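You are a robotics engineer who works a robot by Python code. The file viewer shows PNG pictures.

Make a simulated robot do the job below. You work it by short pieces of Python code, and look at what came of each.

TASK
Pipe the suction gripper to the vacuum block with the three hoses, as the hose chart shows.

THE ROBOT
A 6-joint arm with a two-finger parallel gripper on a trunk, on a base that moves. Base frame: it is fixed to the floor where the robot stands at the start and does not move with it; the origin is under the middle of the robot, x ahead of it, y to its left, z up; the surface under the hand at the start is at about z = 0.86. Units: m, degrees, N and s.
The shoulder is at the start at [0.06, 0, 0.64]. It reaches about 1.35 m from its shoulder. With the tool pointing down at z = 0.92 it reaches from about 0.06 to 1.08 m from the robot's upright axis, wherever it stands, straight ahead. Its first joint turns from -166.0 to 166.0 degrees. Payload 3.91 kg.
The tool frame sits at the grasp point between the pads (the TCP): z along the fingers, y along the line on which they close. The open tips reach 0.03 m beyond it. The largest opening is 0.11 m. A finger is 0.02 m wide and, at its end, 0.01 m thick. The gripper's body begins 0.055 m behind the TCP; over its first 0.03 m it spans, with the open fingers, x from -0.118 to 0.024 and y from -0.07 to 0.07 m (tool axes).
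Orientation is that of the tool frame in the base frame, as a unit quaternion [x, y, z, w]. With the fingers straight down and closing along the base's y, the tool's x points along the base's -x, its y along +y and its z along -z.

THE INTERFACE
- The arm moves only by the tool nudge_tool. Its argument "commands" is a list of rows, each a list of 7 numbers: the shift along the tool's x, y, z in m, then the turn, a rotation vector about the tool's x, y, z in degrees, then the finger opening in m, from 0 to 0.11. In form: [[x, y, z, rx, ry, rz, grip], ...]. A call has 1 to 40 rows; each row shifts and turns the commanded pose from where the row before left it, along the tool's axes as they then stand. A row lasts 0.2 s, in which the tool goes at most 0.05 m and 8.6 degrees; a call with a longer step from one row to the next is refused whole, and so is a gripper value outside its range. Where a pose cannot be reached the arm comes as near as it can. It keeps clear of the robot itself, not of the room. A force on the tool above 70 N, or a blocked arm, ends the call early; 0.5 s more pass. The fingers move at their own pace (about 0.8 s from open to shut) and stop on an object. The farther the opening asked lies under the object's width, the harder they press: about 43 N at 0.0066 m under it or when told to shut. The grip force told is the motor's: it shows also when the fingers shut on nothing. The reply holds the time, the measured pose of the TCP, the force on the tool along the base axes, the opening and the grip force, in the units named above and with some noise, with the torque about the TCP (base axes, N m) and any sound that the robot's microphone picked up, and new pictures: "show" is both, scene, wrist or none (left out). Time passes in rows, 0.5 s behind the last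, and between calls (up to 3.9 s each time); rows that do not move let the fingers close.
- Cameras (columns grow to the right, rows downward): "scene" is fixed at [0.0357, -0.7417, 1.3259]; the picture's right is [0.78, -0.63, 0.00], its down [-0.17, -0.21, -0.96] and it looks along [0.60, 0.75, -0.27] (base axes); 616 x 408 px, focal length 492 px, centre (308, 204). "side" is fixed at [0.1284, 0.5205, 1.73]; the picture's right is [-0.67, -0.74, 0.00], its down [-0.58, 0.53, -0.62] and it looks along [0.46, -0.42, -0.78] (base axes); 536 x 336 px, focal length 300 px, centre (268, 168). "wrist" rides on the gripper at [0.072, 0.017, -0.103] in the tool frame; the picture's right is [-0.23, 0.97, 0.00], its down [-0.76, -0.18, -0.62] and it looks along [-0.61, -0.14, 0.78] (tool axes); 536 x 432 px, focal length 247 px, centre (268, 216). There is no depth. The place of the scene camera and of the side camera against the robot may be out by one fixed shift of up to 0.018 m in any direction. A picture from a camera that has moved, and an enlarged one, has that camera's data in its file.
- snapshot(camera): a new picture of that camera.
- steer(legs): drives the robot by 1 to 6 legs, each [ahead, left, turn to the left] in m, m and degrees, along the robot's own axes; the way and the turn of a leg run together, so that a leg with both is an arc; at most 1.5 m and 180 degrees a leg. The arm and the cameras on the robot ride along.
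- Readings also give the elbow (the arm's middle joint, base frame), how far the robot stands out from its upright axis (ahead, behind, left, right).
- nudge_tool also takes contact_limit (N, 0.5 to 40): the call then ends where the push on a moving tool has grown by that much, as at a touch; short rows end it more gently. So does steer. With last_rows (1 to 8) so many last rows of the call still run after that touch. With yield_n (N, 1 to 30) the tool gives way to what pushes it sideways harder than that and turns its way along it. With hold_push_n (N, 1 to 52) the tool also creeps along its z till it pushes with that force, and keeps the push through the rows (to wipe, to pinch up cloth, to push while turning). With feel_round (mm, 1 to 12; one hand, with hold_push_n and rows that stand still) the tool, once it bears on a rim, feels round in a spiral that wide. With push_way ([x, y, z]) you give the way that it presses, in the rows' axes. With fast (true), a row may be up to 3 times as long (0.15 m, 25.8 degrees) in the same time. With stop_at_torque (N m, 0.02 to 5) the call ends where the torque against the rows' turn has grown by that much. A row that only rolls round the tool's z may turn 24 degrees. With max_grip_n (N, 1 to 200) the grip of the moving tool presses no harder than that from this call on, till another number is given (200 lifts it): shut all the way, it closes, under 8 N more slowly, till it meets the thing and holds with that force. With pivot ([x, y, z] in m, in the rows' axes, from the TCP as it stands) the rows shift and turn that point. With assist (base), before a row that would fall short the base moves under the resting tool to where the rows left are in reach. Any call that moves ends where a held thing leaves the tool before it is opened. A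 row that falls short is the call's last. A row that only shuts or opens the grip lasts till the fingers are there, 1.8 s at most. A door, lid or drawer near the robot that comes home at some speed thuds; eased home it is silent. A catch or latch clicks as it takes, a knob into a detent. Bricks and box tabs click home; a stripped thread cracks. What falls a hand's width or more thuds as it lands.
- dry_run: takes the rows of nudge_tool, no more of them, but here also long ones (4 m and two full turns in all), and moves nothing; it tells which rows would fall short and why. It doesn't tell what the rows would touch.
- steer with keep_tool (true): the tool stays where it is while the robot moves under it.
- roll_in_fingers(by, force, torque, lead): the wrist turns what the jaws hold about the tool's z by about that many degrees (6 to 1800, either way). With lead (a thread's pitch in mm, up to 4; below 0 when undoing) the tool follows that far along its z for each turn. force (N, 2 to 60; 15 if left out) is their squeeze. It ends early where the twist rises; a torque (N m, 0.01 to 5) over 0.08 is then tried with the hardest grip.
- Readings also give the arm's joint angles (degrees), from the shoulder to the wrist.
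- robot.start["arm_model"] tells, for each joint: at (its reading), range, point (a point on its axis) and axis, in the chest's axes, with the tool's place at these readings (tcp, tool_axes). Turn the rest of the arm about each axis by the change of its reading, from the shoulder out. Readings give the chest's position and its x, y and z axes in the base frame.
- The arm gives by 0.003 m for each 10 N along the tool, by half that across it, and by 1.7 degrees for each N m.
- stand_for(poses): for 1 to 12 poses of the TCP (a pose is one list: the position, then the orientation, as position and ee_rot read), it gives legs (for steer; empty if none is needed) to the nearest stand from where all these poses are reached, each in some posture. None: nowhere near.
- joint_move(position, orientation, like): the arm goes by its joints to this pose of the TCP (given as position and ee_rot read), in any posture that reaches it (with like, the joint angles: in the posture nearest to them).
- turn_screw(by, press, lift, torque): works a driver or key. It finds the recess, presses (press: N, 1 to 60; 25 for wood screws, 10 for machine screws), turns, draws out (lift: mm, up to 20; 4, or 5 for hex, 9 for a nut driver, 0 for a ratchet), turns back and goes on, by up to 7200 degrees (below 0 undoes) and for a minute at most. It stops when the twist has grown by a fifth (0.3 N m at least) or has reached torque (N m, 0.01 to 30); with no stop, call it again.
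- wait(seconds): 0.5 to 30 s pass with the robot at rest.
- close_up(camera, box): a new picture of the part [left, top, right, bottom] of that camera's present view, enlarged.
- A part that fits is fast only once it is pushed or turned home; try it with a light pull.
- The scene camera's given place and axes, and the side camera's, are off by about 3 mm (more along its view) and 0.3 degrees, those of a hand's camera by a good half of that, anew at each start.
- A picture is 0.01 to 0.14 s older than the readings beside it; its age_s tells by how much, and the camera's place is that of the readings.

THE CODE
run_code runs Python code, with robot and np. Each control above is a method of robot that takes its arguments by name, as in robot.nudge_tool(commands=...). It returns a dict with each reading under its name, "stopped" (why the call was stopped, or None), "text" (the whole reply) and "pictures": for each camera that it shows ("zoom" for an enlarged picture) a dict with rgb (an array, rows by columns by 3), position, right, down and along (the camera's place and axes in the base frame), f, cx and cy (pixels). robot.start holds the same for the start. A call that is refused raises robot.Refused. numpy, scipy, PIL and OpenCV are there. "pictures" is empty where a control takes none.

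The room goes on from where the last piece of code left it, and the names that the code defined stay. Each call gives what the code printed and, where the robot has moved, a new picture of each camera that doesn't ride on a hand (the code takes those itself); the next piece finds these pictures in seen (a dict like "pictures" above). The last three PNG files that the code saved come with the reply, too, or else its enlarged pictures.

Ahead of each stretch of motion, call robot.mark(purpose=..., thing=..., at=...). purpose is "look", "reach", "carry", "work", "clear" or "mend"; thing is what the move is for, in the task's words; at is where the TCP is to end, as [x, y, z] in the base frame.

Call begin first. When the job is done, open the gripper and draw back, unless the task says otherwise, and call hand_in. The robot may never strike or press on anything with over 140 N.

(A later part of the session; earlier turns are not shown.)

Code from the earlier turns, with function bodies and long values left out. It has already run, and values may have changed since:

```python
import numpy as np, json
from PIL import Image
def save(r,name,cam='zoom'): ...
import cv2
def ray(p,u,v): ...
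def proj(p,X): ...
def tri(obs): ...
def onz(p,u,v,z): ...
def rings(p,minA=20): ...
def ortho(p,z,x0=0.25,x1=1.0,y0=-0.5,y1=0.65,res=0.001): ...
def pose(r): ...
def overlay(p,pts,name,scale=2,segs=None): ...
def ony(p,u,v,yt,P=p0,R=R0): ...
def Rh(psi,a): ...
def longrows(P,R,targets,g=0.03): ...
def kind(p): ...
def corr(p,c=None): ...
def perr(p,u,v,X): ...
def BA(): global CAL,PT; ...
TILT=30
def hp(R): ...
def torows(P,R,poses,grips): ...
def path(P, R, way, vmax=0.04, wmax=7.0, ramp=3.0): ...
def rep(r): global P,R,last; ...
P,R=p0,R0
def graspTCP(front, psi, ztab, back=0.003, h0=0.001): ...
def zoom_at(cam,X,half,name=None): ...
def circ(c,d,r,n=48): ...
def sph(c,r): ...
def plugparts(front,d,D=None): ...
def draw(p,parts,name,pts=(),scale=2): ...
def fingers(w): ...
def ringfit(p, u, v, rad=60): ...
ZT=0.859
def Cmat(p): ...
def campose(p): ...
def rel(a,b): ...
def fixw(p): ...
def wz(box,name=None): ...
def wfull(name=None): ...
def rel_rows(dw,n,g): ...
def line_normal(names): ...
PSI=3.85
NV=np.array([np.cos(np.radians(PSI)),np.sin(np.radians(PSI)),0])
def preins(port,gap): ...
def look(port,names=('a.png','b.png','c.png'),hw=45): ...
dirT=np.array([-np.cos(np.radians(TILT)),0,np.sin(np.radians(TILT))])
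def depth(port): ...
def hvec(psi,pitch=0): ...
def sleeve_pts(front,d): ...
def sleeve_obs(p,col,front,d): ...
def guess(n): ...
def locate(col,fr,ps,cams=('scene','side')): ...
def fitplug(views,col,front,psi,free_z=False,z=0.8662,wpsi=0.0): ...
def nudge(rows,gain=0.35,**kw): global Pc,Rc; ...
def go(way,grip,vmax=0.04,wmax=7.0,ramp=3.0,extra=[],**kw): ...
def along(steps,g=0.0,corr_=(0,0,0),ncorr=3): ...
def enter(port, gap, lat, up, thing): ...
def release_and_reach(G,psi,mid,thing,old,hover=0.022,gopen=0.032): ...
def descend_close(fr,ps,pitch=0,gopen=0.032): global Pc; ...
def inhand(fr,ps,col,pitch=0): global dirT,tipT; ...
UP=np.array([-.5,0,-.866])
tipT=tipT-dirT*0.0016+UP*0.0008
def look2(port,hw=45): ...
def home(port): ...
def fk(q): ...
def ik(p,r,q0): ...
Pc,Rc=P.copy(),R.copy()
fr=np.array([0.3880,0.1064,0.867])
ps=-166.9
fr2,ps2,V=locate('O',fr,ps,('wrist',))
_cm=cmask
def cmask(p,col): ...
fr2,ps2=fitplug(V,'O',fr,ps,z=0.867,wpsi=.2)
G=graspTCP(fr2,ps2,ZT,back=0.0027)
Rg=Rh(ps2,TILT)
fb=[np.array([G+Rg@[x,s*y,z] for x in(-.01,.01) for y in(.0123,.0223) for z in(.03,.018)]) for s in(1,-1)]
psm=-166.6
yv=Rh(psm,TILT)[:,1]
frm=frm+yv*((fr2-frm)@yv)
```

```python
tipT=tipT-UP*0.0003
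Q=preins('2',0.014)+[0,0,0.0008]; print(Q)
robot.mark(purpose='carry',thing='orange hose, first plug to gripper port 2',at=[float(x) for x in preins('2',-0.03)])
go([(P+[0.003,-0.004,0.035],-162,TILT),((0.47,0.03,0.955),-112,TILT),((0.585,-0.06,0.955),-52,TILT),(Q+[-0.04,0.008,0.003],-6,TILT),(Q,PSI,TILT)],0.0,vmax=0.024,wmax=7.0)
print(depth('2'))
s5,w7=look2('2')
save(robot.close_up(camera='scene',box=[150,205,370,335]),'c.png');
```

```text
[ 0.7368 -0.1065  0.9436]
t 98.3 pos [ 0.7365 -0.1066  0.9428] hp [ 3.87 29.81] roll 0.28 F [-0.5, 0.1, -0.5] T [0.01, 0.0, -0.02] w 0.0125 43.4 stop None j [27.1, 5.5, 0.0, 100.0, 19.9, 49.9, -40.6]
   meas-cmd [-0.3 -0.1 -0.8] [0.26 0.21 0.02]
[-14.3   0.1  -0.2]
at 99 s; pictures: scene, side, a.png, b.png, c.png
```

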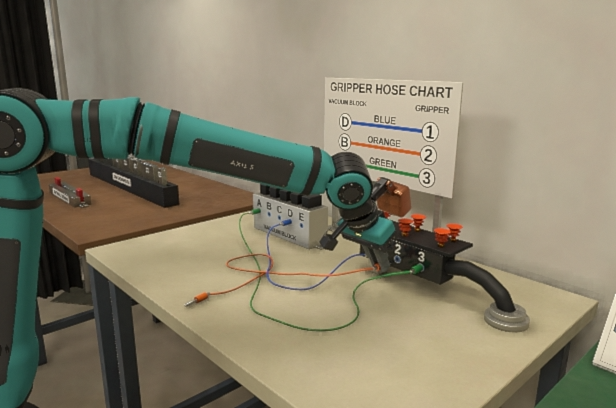

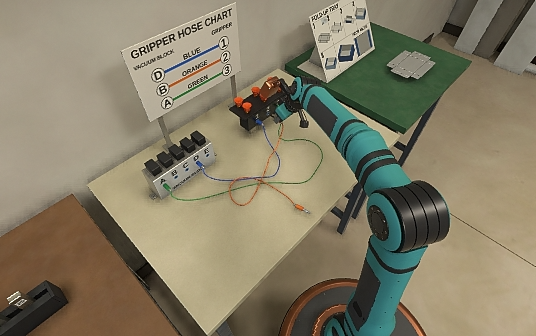

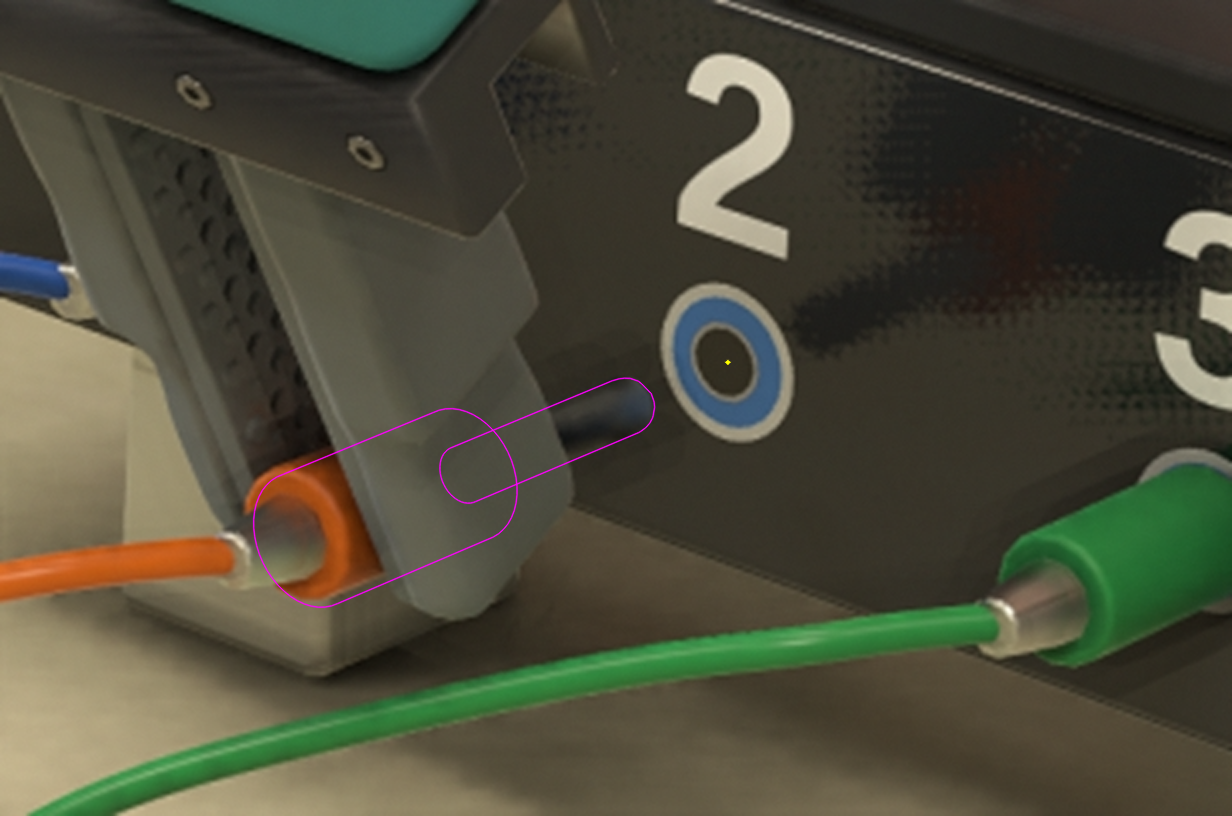

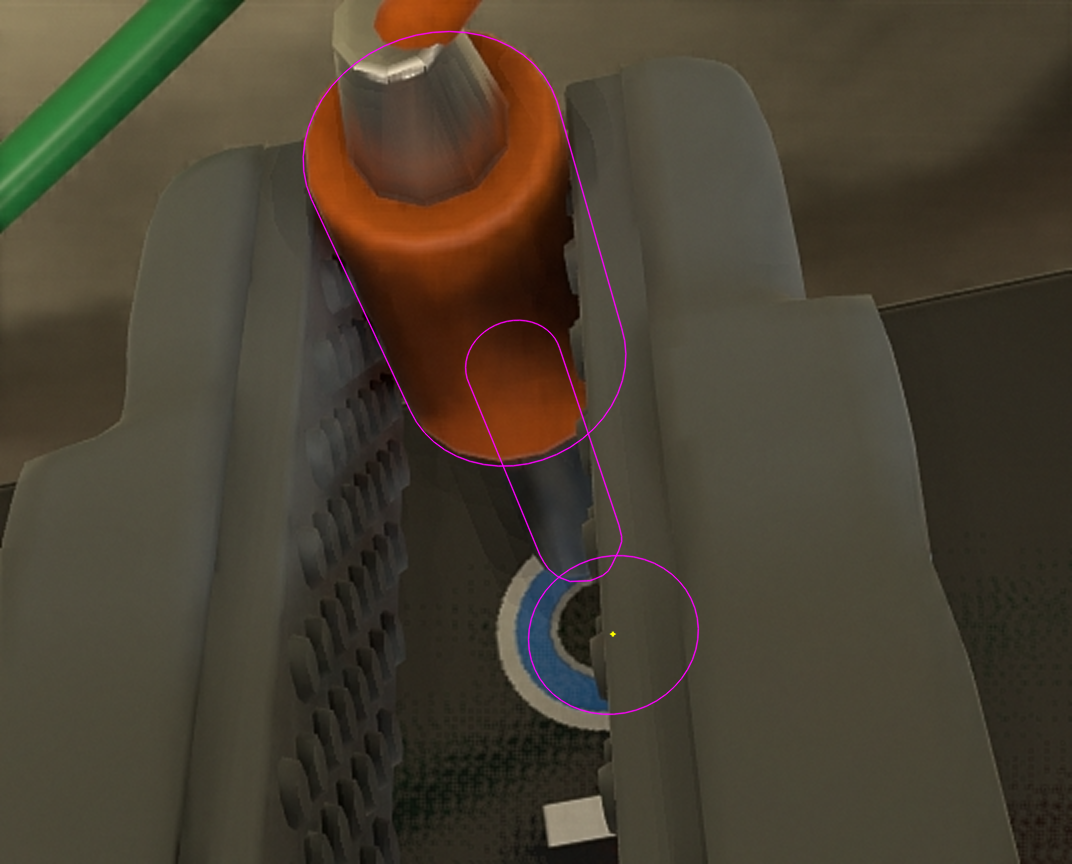

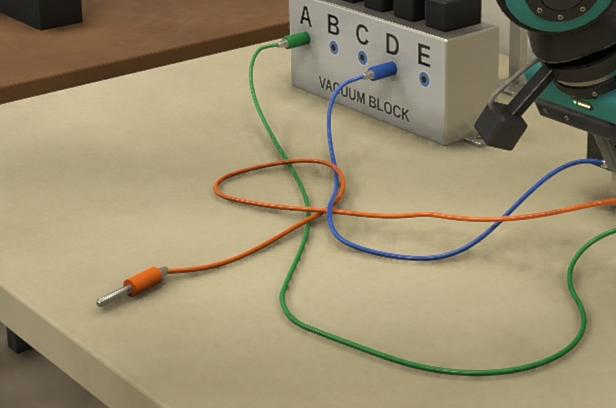

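```python
enter('2',14.3,-0.6,0.0,'orange hose, plug into gripper port 2')
if not last['stopped'] and depth('2')[0]>7: w=home('2')
else: look2('2')
Zd=save(robot.close_up(camera='side',box=[270,185,330,230]),'b.png')
Zs=save(robot.close_up(camera='scene',box=[165,270,245,322]),'c.png')
```

```text
t 101.4 pos [ 0.7622 -0.1064  0.9445] hp [ 3.87 29.69] roll 0.28 F [-3.0, 1.4, 0.7] T [-0.01, 0.02, 0.03] w 0.0125 42.6 stop None j [26.0, 7.5, 0.0, 97.4, 19.2, 50.2, -39.0]
[11.3 -1.4  1.4]
cmd depth 12.178239704061088 12.128350654539904
t 104.8 pos [ 0.7809 -0.1038  0.945 ] hp [ 3.84 29.22] roll 0.18 F [-18.0, -1.9, -2.5] T [-0.01, 0.37, 0.03] w 0.0125 42.8 stop None j [25.0, 9.4, 0.0, 95.0, 18.0, 51.0, -37.3]
   ['mean force: [-17.69, -1.46, -2.26]', 'heard: snap']
[29.9 -0.2  1.5]
t 106.1 pos [ 0.7806 -0.1038  0.9445] hp [ 3.73 29.8 ] roll 0.19 F [1.1, -0.7, -1.4] T [-0.01, 0.05, -0.01] w 0.0125 43.2 stop None j [25.2, 9.0, 0.0, 95.5, 18.6, 50.2, -37.8]
   ['mean force: [0.78, -1.36, -1.6]']
[29.8 -0.3  1.5]
at 106 s; pictures: scene, side, a.png, b.png, c.png
```

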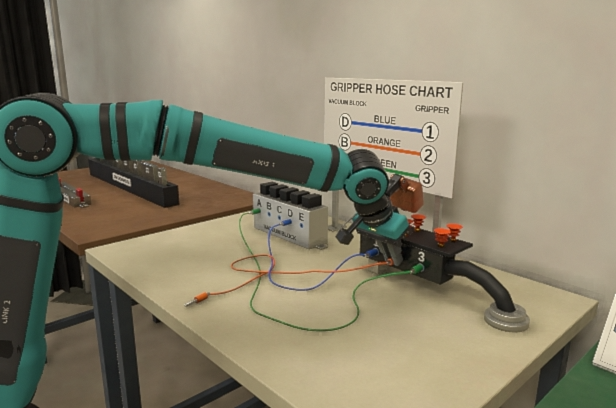

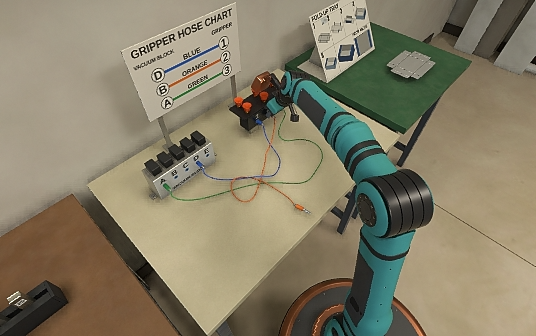

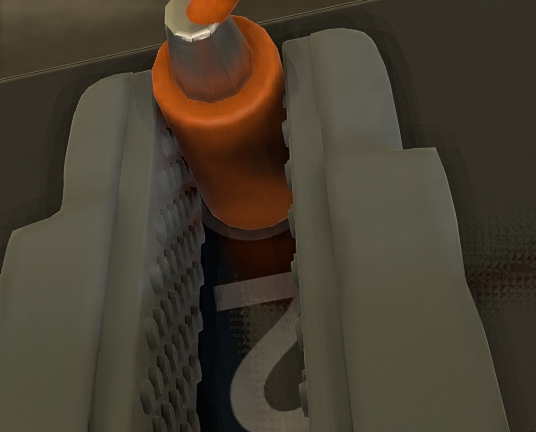

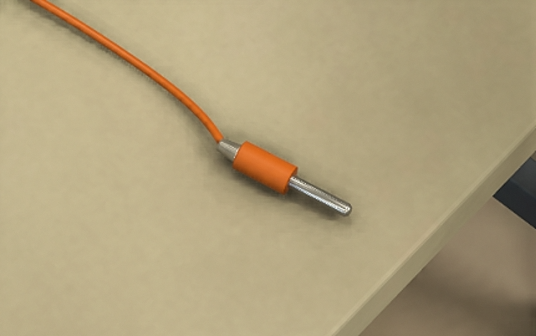

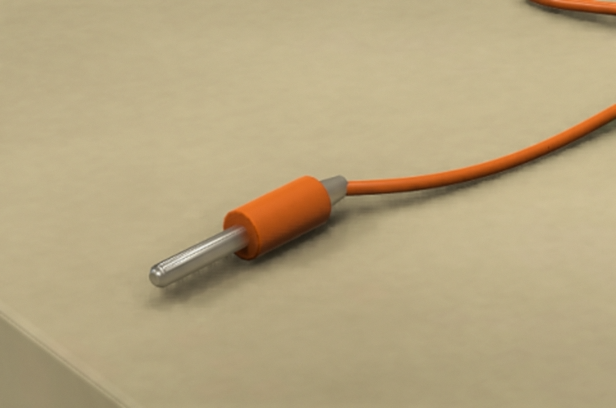

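```python
nudge(along([-.0006,-.0006,0,0])); print(depth('2'))
w=zoom_at('wrist',P+R@(tipT-dirT*.02),50,'a.png')
T,r1=tri([(corr(Zd),351,211),(corr(Zs),153,277)]);B,r2=tri([(corr(Zd),221,144),(corr(Zs),343,185)]);d=T-B
ps=np.degrees(np.arctan2(d[1],d[0]));print(T,B,r1,r2,np.linalg.norm(d),ps,np.degrees(np.arcsin(d[2]/np.linalg.norm(d))))
fr=T-d/np.linalg.norm(d)*.03; print(fr); fitplug([Zd,Zs],'O',fr,ps,z=.867)
Zt=save(robot.close_up(camera='side',box=[150,115,330,230]),'x.png')
Image.fromarray(ortho(corr(Zt),0.866,0.35,0.82,-0.15,0.42,0.0006)).save('b.png')
save(robot.close_up(camera='scene',box=[220,238,315,300]),'c.png');
```

```text
t 107.0 pos [ 0.7814 -0.1036  0.9443] hp [ 3.98 30.28] roll 0.23 F [9.3, 0.7, -1.1] T [0.02, -0.2, -0.01] w 0.0125 42.7 stop None j [25.3, 8.9, 0.0, 95.8, 19.2, 49.8, -38.3]
   ['mean force: [9.27, 0.45, -0.85]']
[30.8  0.1  1.8]
[0.392  0.0805 0.8678] [0.4551 0.0982 0.8671] [0. 0.] [0.0003 0.0003] 0.06551537823437015 -164.39486372536734 0.667788834786736
[0.4209 0.0886 0.8675]
front [0.4215 0.0892 0.867 ] psi -164.5 pitch 0.0 rms 0.62
at 107 s; pictures: scene, side, x.png, b.png, c.png
```

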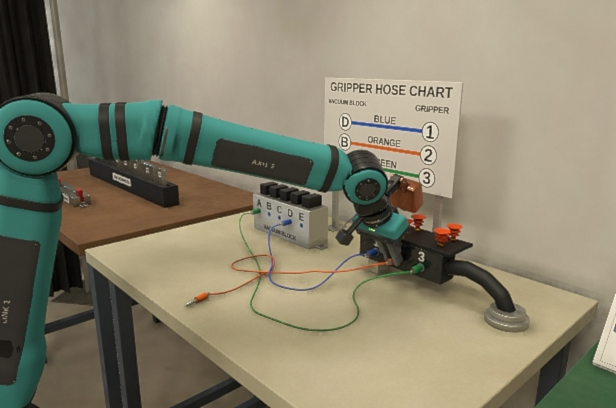

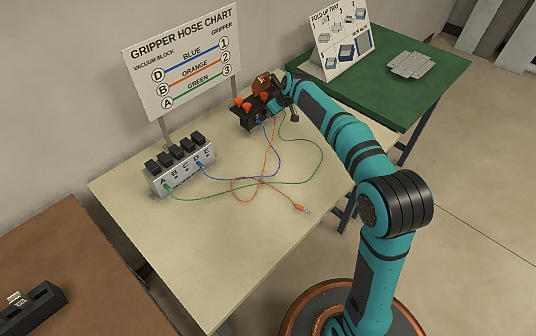

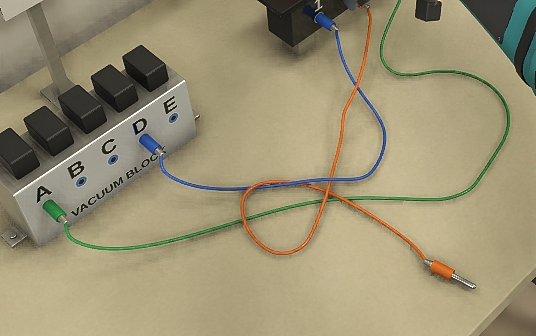

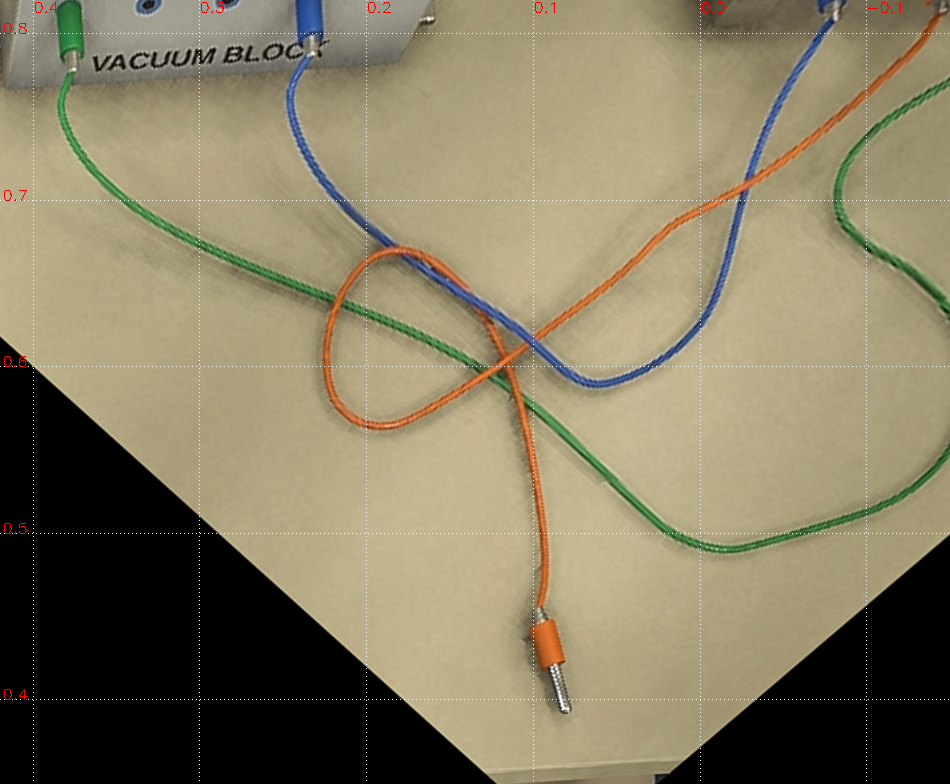

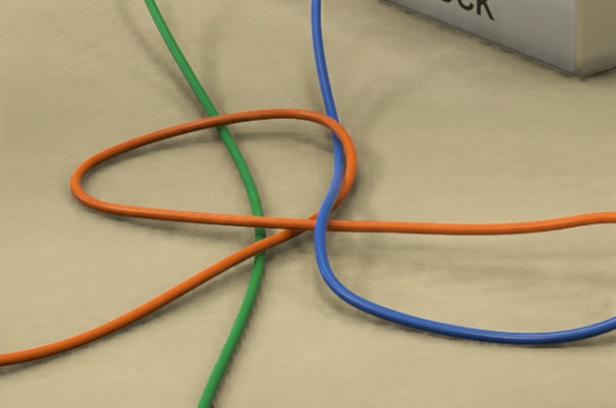

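```python
fr=np.array([0.4212,0.0889,0.867]);ps=-164.4
G=graspTCP(fr,ps,ZT,back=0.0027,h0=0.001)
release_and_reach(G,ps,[((0.61,-0.05,0.995),-65,TILT),(G+[0.022,-0.016,0.058],-148,TILT)],'orange hose, second plug','orange hose, plug in gripper port 2',hover=0.021,gopen=0.028)
V=[zoom_at('wrist',fr-hvec(ps)*.005,75)]
fr2,ps2=fitplug(V,'O',fr,ps,z=0.867,wpsi=.2);draw(V[0],plugparts(fr2,hvec(ps2)),'a.png',scale=1.5)
zoom_at('scene',PT['2']-NV*.01,45,'b.png');
```

```text
t 109.2 pos [ 0.7813 -0.1034  0.9443] hp [ 4.06 29.91] roll 0.1 F [0.1, 0.1, 0.8] T [-0.01, -0.01, 0.03] w 0.0284 0.0 stop None j [25.2, 9.0, 0.0, 95.6, 18.7, 50.1, -38.1]
   ['mean force: [-0.04, 0.08, -0.18]']
   meas-cmd [3.  0.9 1. ] [0.   0.02 0.2 ]
t 115.6 pos [0.4458 0.0962 0.9125] hp [-164.42   30.17] roll -0.03 F [0.2, 0.0, 0.3] T [-0.03, 0.02, 0.0] w 0.0284 0.1 stop None j [6.6, -8.8, 0.0, 118.6, -11.1, 98.2, 159.0]
   meas-cmd [-0.8  0.2  0.5] [-0.01  0.17 -0.02]
front [0.4205 0.0878 0.867 ] psi -164.2 pitch 0.0 rms 0.05
at 116 s; pictures: scene, side, a.png, b.png
```

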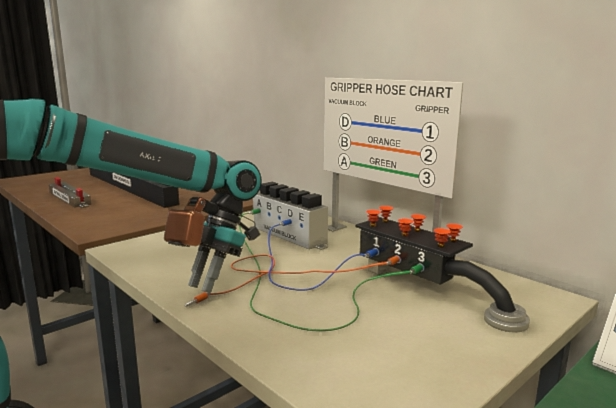

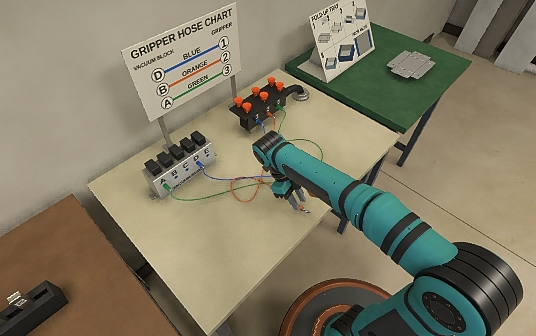

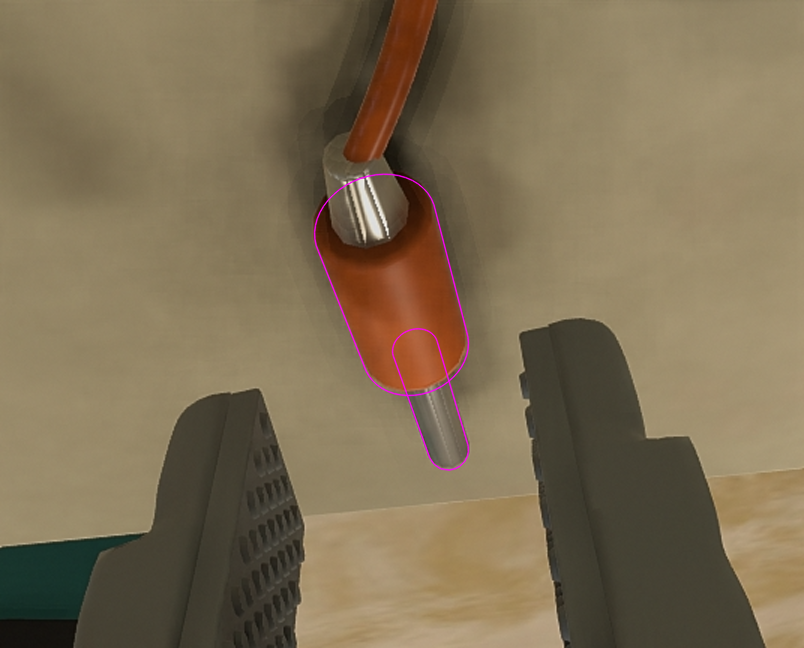

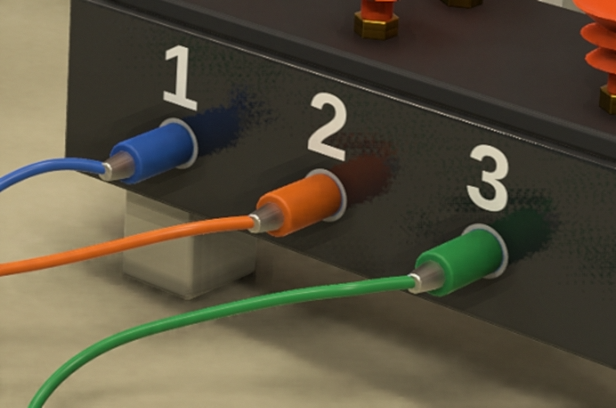

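```python
frm=(fr+fr2)/2; psm=-164.3
descend_close(frm,psm,0.3,gopen=0.028)
inhand(np.array([frm[0],frm[1],0.867]),psm,'O',0.3)
```

```text
aim [0.4462 0.0955 0.8912]
t 117.5 pos [0.4459 0.0959 0.8904] hp [-164.38   30.33] roll 0.06 F [0.2, -0.1, 0.2] T [-0.01, 0.0, -0.01] w 0.0126 42.9 stop None j [6.6, -8.1, 0.0, 120.2, -11.1, 96.0, 159.3]
   ['mean force: [0.01, -0.08, 0.25]']
   meas-cmd [-0.3  0.4 -0.8] [-0.06  0.01 -0.08]
front [-0.0108  0.0005  0.0334] dir angle 30.025178168911772
axial shift -2.176157179063848
tipT [-0.0349  0.      0.0473]
at 118 s; pictures: scene, side, a.png, b.png
```

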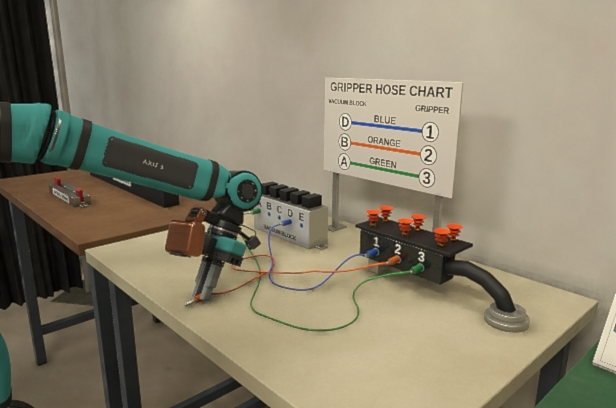

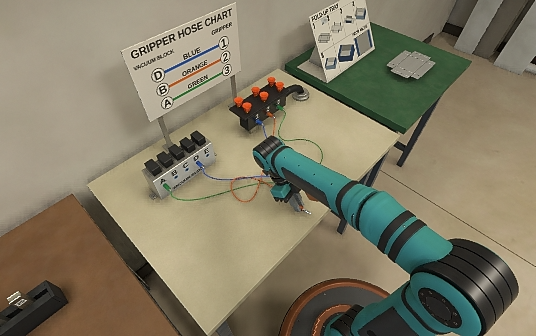

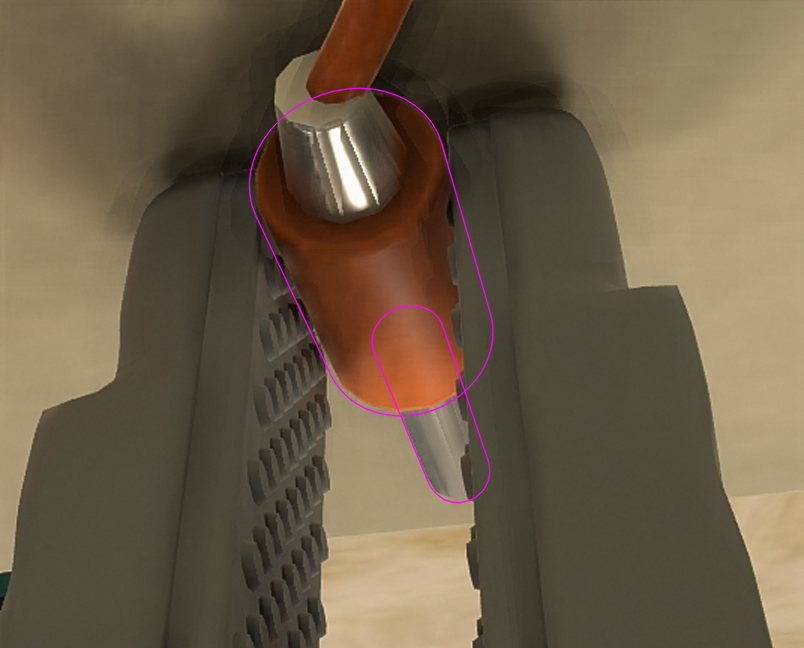

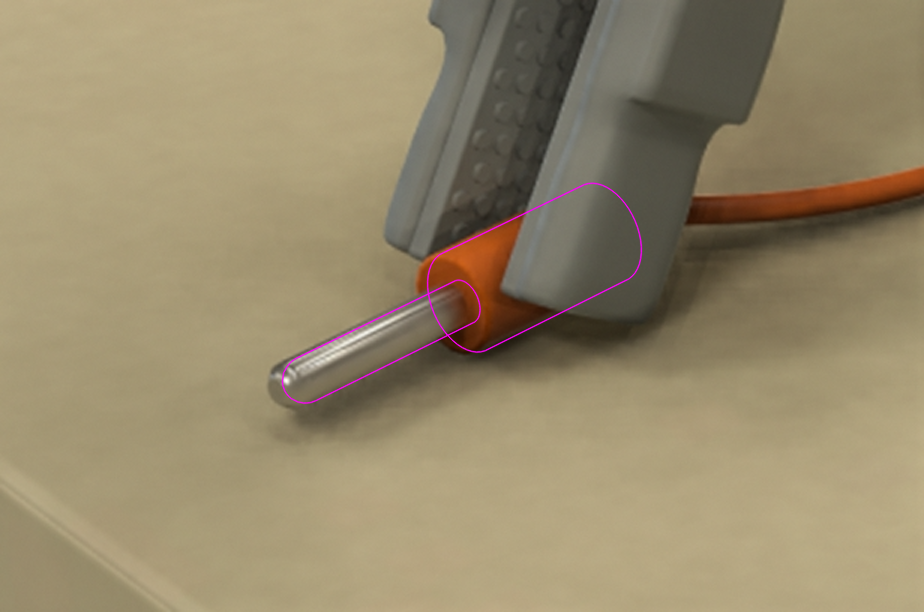

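```python
tipT=tipT+dirT*0.002-UP*0.001
Q=preins('B',0.014)+[0,0,0.0008]; print(Q)
robot.mark(purpose='carry',thing='orange hose, second plug to vacuum block port B',at=[float(x) for x in preins('B',-0.03)])
go([(P+[0.006,-0.003,0.036],-158,TILT),((0.535,0.07,0.975),-90,TILT),((0.615,0.13,0.985),-25,TILT),((0.65,0.235,0.968),2,TILT)],0.0,vmax=0.024,wmax=7.0)
save(robot.close_up(camera='scene',box=[190,190,370,310]),'a.png')
wfull('b.png');
```

```text
[0.7062 0.3377 0.9434]
t 123.8 pos [0.6495 0.2351 0.9681] hp [ 2.25 30.02] roll -0.01 F [-0.1, -0.8, -0.3] T [-0.02, 0.0, 0.02] w 0.0126 43.4 stop None j [-6.1, -9.8, 0.0, 113.5, -2.7, 46.3, 5.3]
   meas-cmd [-0.5  0.1  0.1] [-0.01 -0.02  0.25]
at 124 s; pictures: scene, side, a.png, b.png
```

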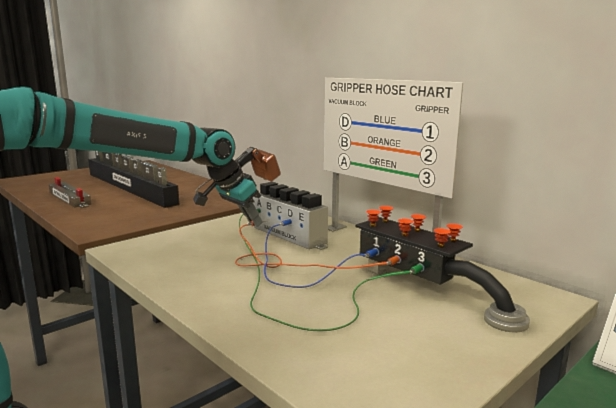

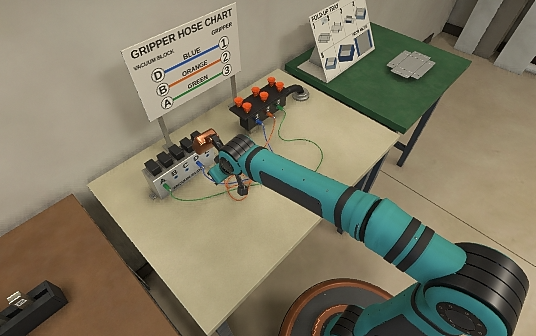

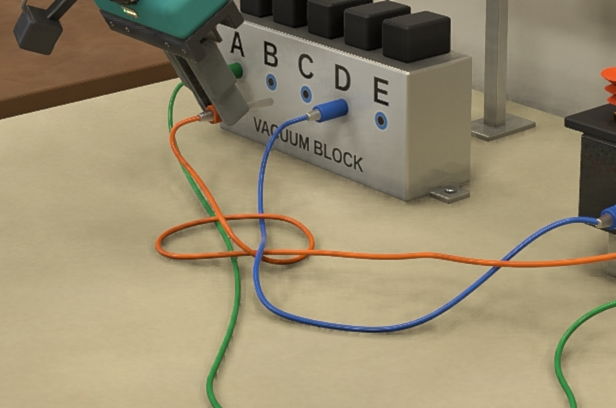

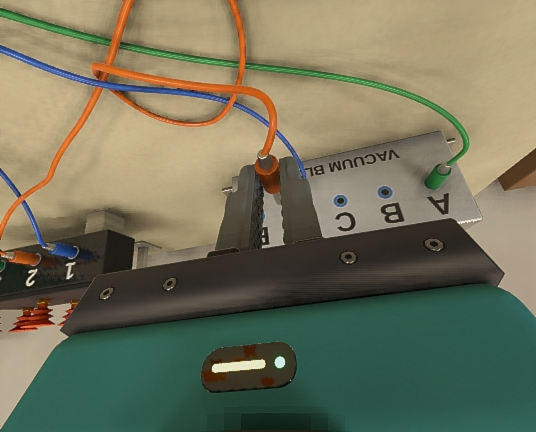

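```python
go([(Q+[-0.025,-0.014,0.006],PSI,TILT),(Q,PSI,TILT)],0.0,vmax=0.02,wmax=6.0,ramp=2.5)
print(depth('B'))
s5,w7=look2('B')
save(robot.close_up(camera='scene',box=[190,190,370,310]),'c.png');
```

```text
t 126.4 pos [0.7054 0.3397 0.9434] hp [ 3.92 30.16] roll 0.01 F [0.6, 0.3, -0.1] T [-0.02, 0.01, -0.01] w 0.0126 42.8 stop None j [-15.7, -2.3, 0.0, 108.7, -8.4, 44.1, 16.2]
   meas-cmd [-0.8  2.  -0. ] [ 0.02 -0.16  0.07]
[-14.6   2.1   0.9]
at 126 s; pictures: scene, side, a.png, b.png, c.png
```

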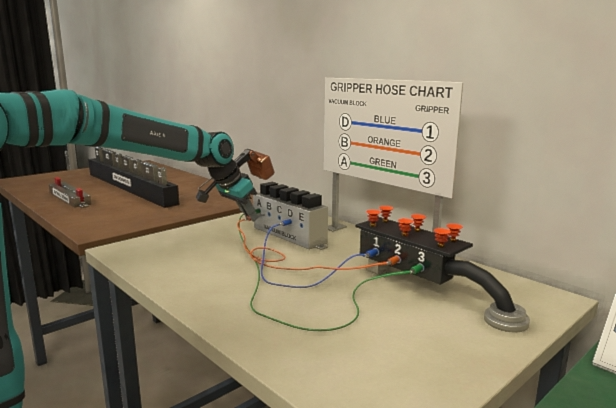

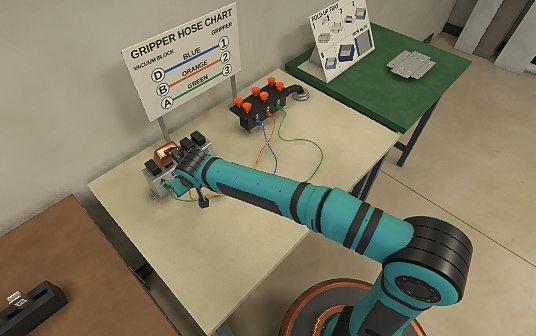

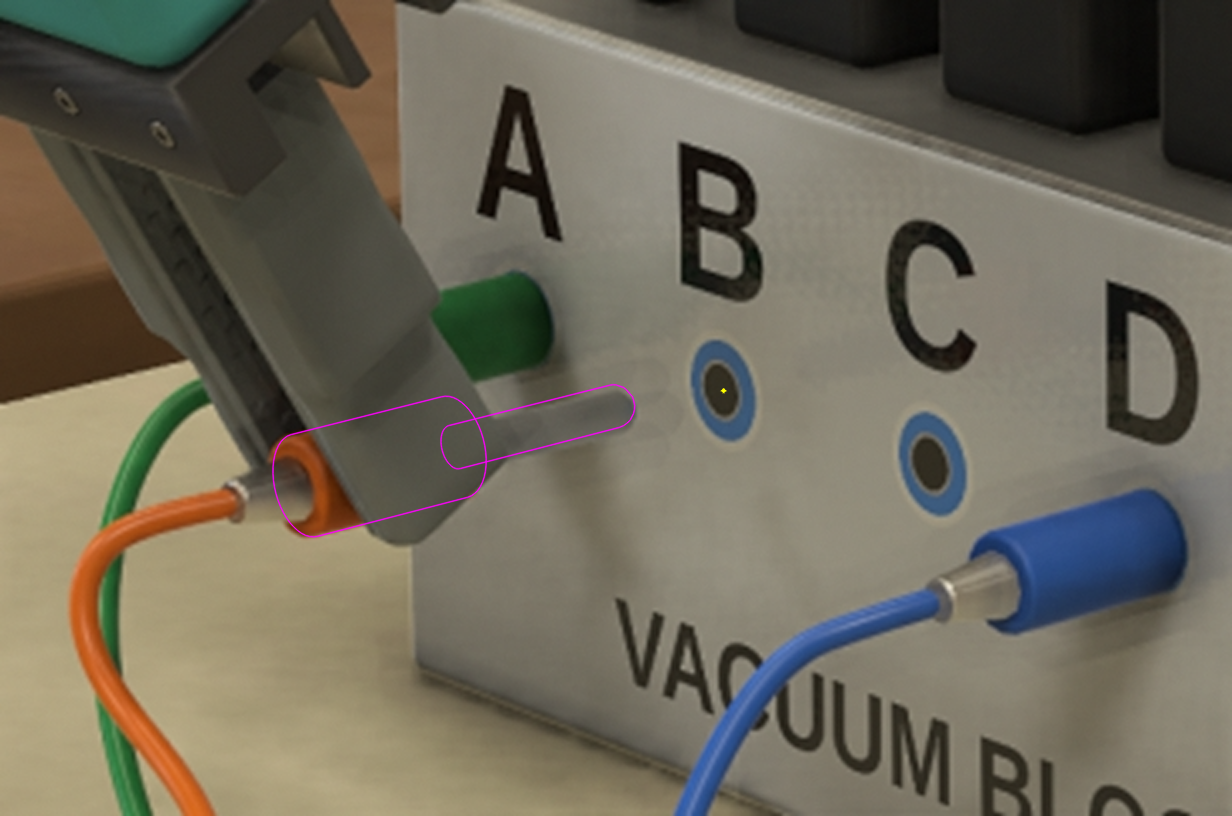

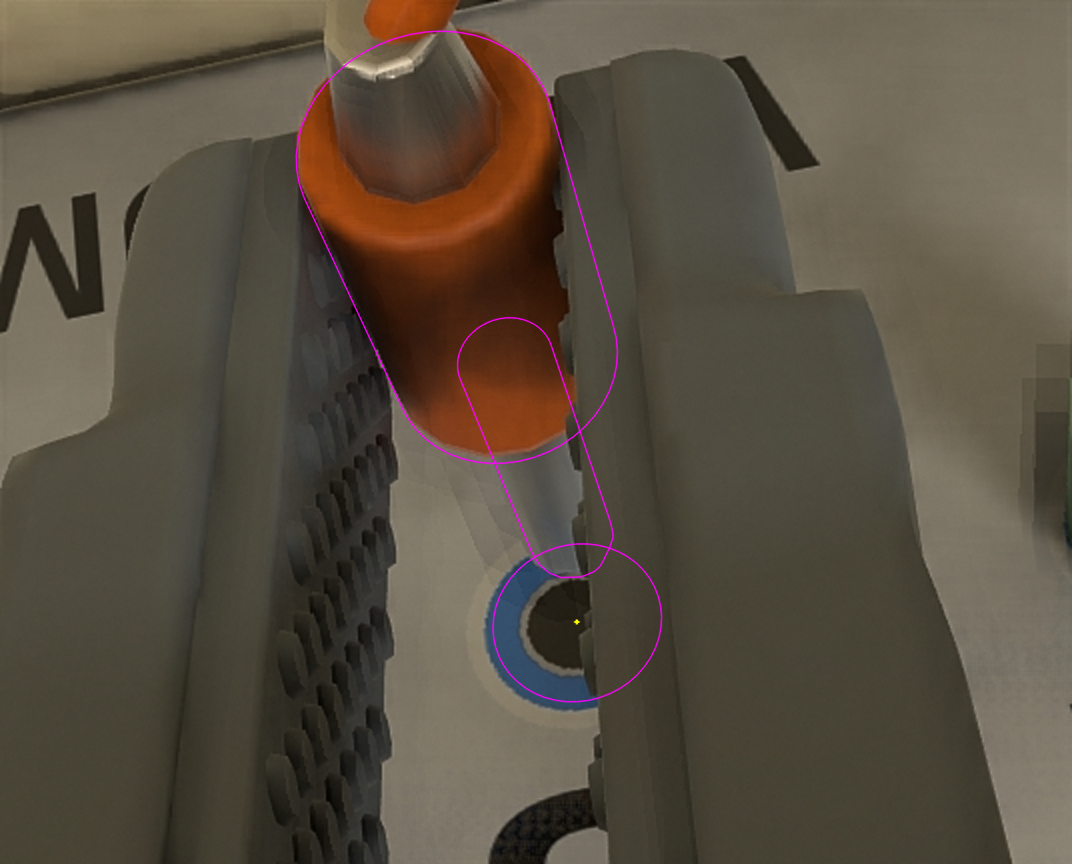

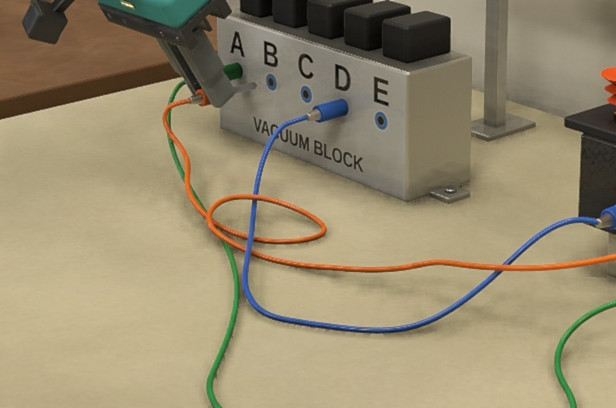

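```python
def home(port):
    F=-np.array(last['wrist_force'])@NV
    dc=(Pc+Rc@tipT-PT[port])@NV*1e3; dm=depth(port)[0]+max(F,0)/3.5; d0=(dc+dm)/2; print('cmd depth',dc,dm)
    rest=(35.5-d0)/1e3; n=int(np.ceil((rest-.003)/.002))
    r=nudge(along([(rest-.003)/n]*n+[.0013,.001,.0007,0,0]),contact_limit=28); print(depth(port))
    Fv=np.array(r['wrist_force']); F=-Fv@NV
    if 'snap' in r['text'] and F>8 and not r['stopped']:
        b=(F+7.5)/3.5/1e3
        nudge(along([-b*.35,-b*.35,-b*.2,-b*.1,0,0])); print(depth(port))
    return zoom_at('wrist',P+R@(tipT-dirT*.02),50,'a.png')
enter('B',14.8,-2.1,-0.3,'orange hose, plug into vacuum block port B')
if not last['stopped'] and depth('B')[0]>7: w=home('B')
else: look2('B')
save(robot.close_up(camera='scene',box=[190,190,370,310]),'c.png');
```

```text
t 129.7 pos [0.7313 0.3391 0.9448] hp [ 4.34 30.42] roll 0.24 F [-2.4, 1.1, 0.2] T [0.07, 0.01, 0.1] w 0.0126 43.0 stop stopped in row 12: the force on the tool changed by as much as was asked; the commanded pose now lies on the row's line, as far along as the tool got j [-14.9, 0.0, 0.0, 106.3, -7.5, 43.8, 14.6]
   ["stopped in row 12: the force on the tool changed by as much as was asked; the commanded pose now lies on the row's line, as far along as the tool got"]
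[11.3  0.3  2.6]
at 130 s; pictures: scene, side, a.png, b.png, c.png
```

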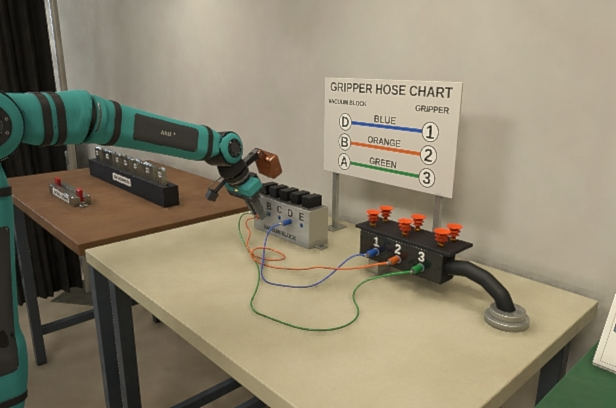

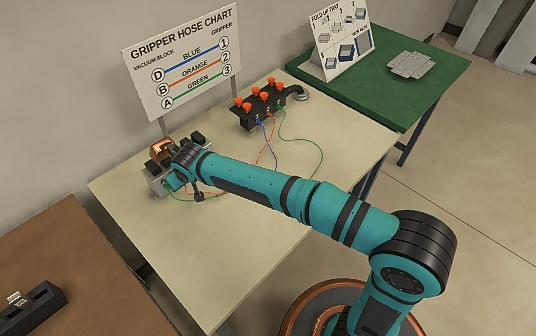

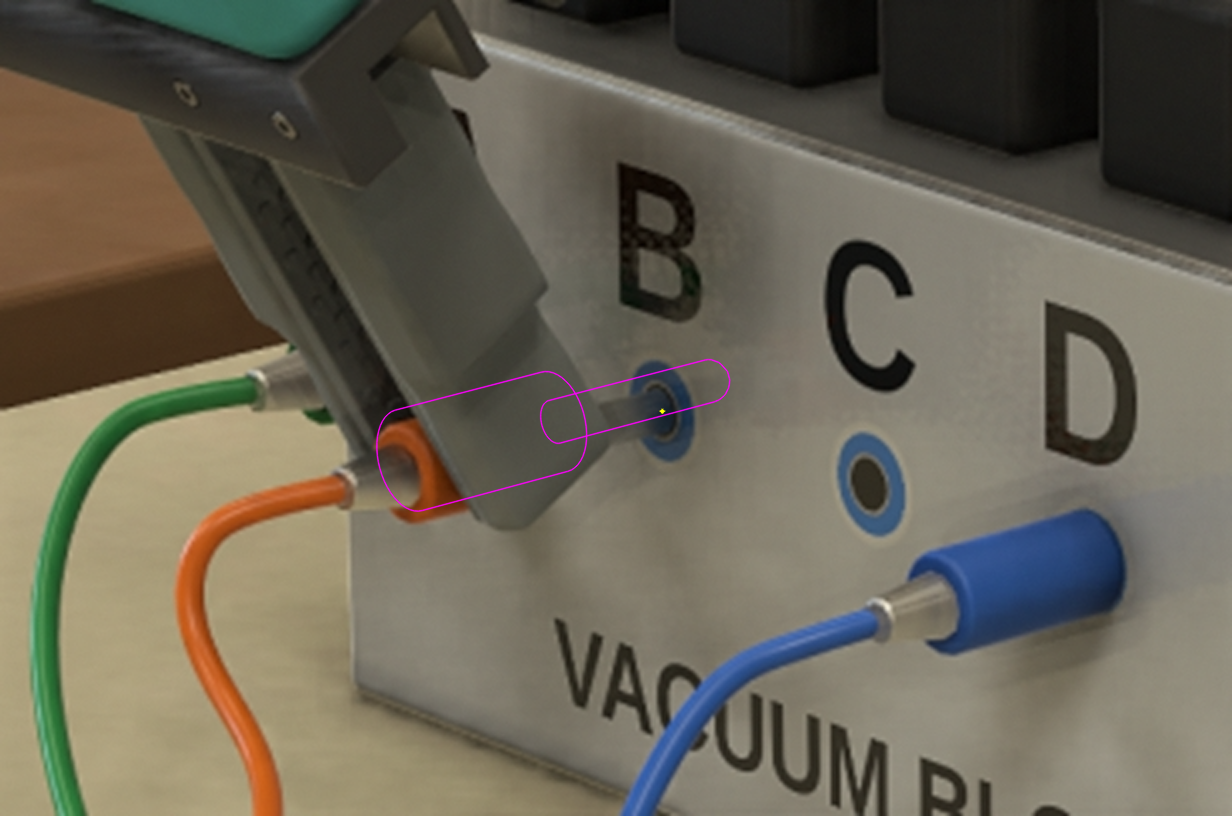

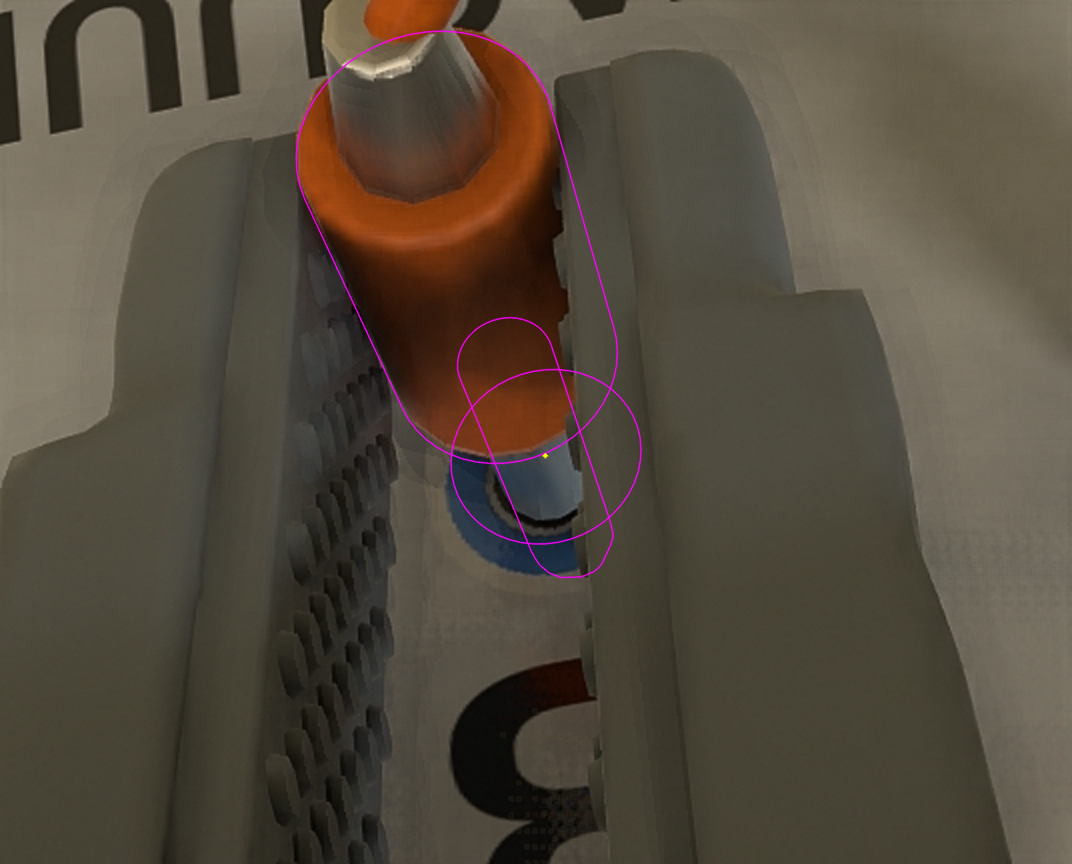

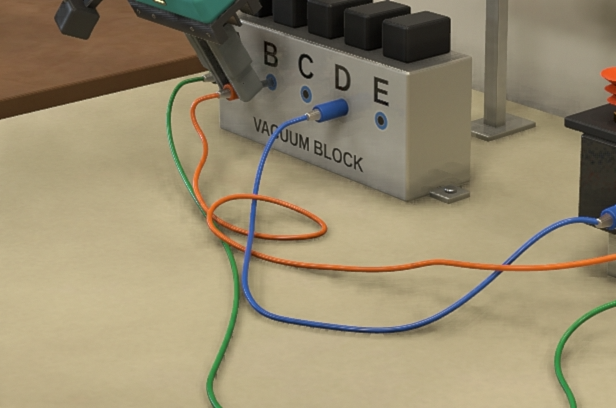

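```python
w=home('B')
save(robot.close_up(camera='scene',box=[190,190,370,310]),'c.png');
```

```text
cmd depth 11.114237539334141 11.963064207181063
t 133.0 pos [0.7499 0.3405 0.9439] hp [ 3.97 29.79] roll -0.23 F [-17.9, 0.8, 5.1] T [0.02, 0.15, 0.1] w 0.0126 43.6 stop None j [-14.6, 2.1, 0.0, 103.9, -7.6, 44.8, 14.6]
   ['mean force: [-17.57, 0.66, 5.1]', 'heard: snap']
[29.7 -0.2  1.1]
t 134.3 pos [0.7498 0.3409 0.9423] hp [ 3.89 30.88] roll -0.12 F [5.5, 4.1, 5.1] T [0.13, -0.35, 0.11] w 0.0126 43.4 stop None j [-14.7, 1.6, 0.0, 104.7, -7.9, 43.5, 14.8]
   ['mean force: [4.66, 3.3, 5.96]']
[30.   0.2  0.5]
at 134 s; pictures: scene, side, a.png, c.png
```

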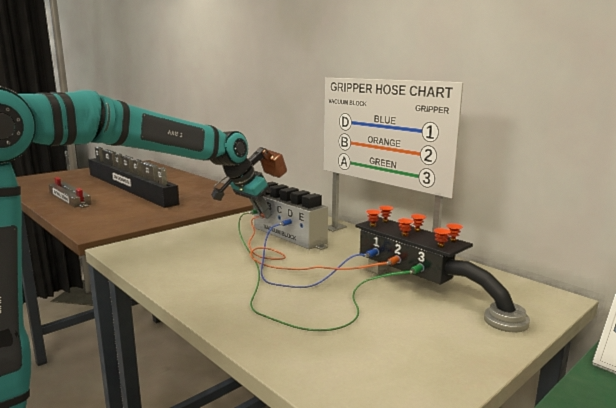

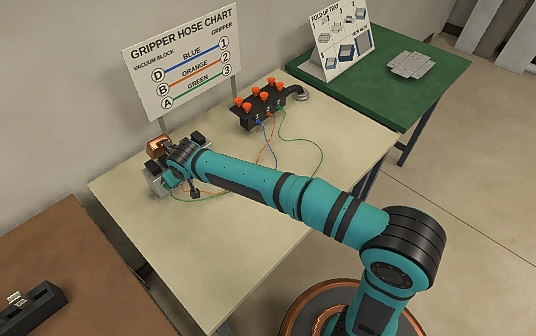

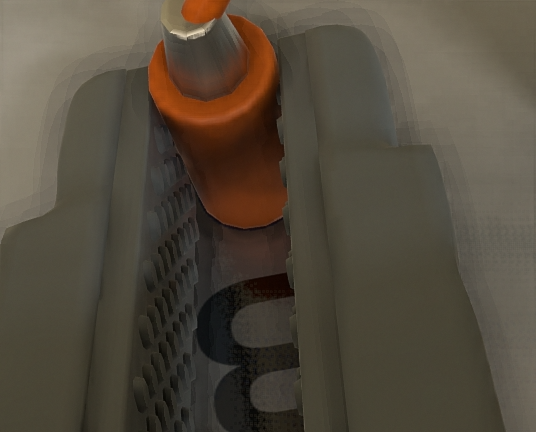

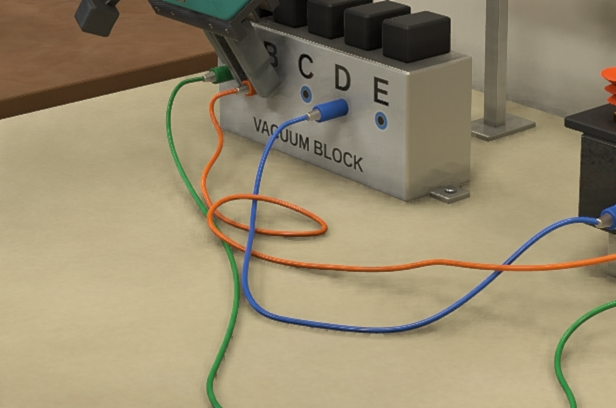

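```python
E=P-NV*0.13+[0,0,0.15]
robot.mark(purpose='clear',thing='orange hose, plug in vacuum block port B',at=[float(x) for x in E])
nudge([[0,0,0,0,0,0,0.026]])
poses=path(Pc,Rc,[(P-NV*0.025+[0,0,0.035],PSI,TILT),(E,PSI,TILT)],0.035,7,3)
gs=[0.026 if p[2]-P[2]<0.05 else 0.11 for p,_ in poses]
nudge(torows(Pc,Rc,poses,gs)+[[0,0,0,0,0,0,0.11]])
sv=robot.close_up(camera='scene',box=[238,185,328,245])['pictures']['zoom']
sg=robot.close_up(camera='scene',box=[350,225,440,285])['pictures']['zoom']
draw(sv,sum([plugparts(PT[n],NV)[:1] for n in 'ABD'],[]),'a.png',scale=1.7)
draw(sg,sum([plugparts(PT[n],NV)[:1] for n in '123'],[]),'b.png',scale=1.7)
save(robot.close_up(camera='scene',box=[215,70,480,345]),'c.png');
```

```text
t 135.5 pos [0.7499 0.3408 0.9426] hp [ 4.14 30.52] roll -0.06 F [0.3, -0.6, -0.9] T [0.01, -0.05, 0.01] w 0.0268 0.0 stop None j [-14.7, 1.7, 0.0, 104.5, -7.7, 43.8, 14.6]
   ['mean force: [-0.56, 0.32, -0.06]']
   meas-cmd [ 1.9  0.6 -2.2] [-0.03 -0.47  0.27]
t 137.8 pos [0.6212 0.3305 1.0915] hp [ 3.75 29.79] roll -0.17 F [0.5, -0.9, 0.2] T [0.01, -0.01, 0.0] w 0.1097 0.1 stop None j [-17.6, -11.1, 0.0, 101.7, -8.0, 60.4, 15.9]
   meas-cmd [ 1.1 -1.7 -0.8] [-0.18  0.2  -0.1 ]
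at 138 s; pictures: scene, side, a.png, b.png, c.png
```

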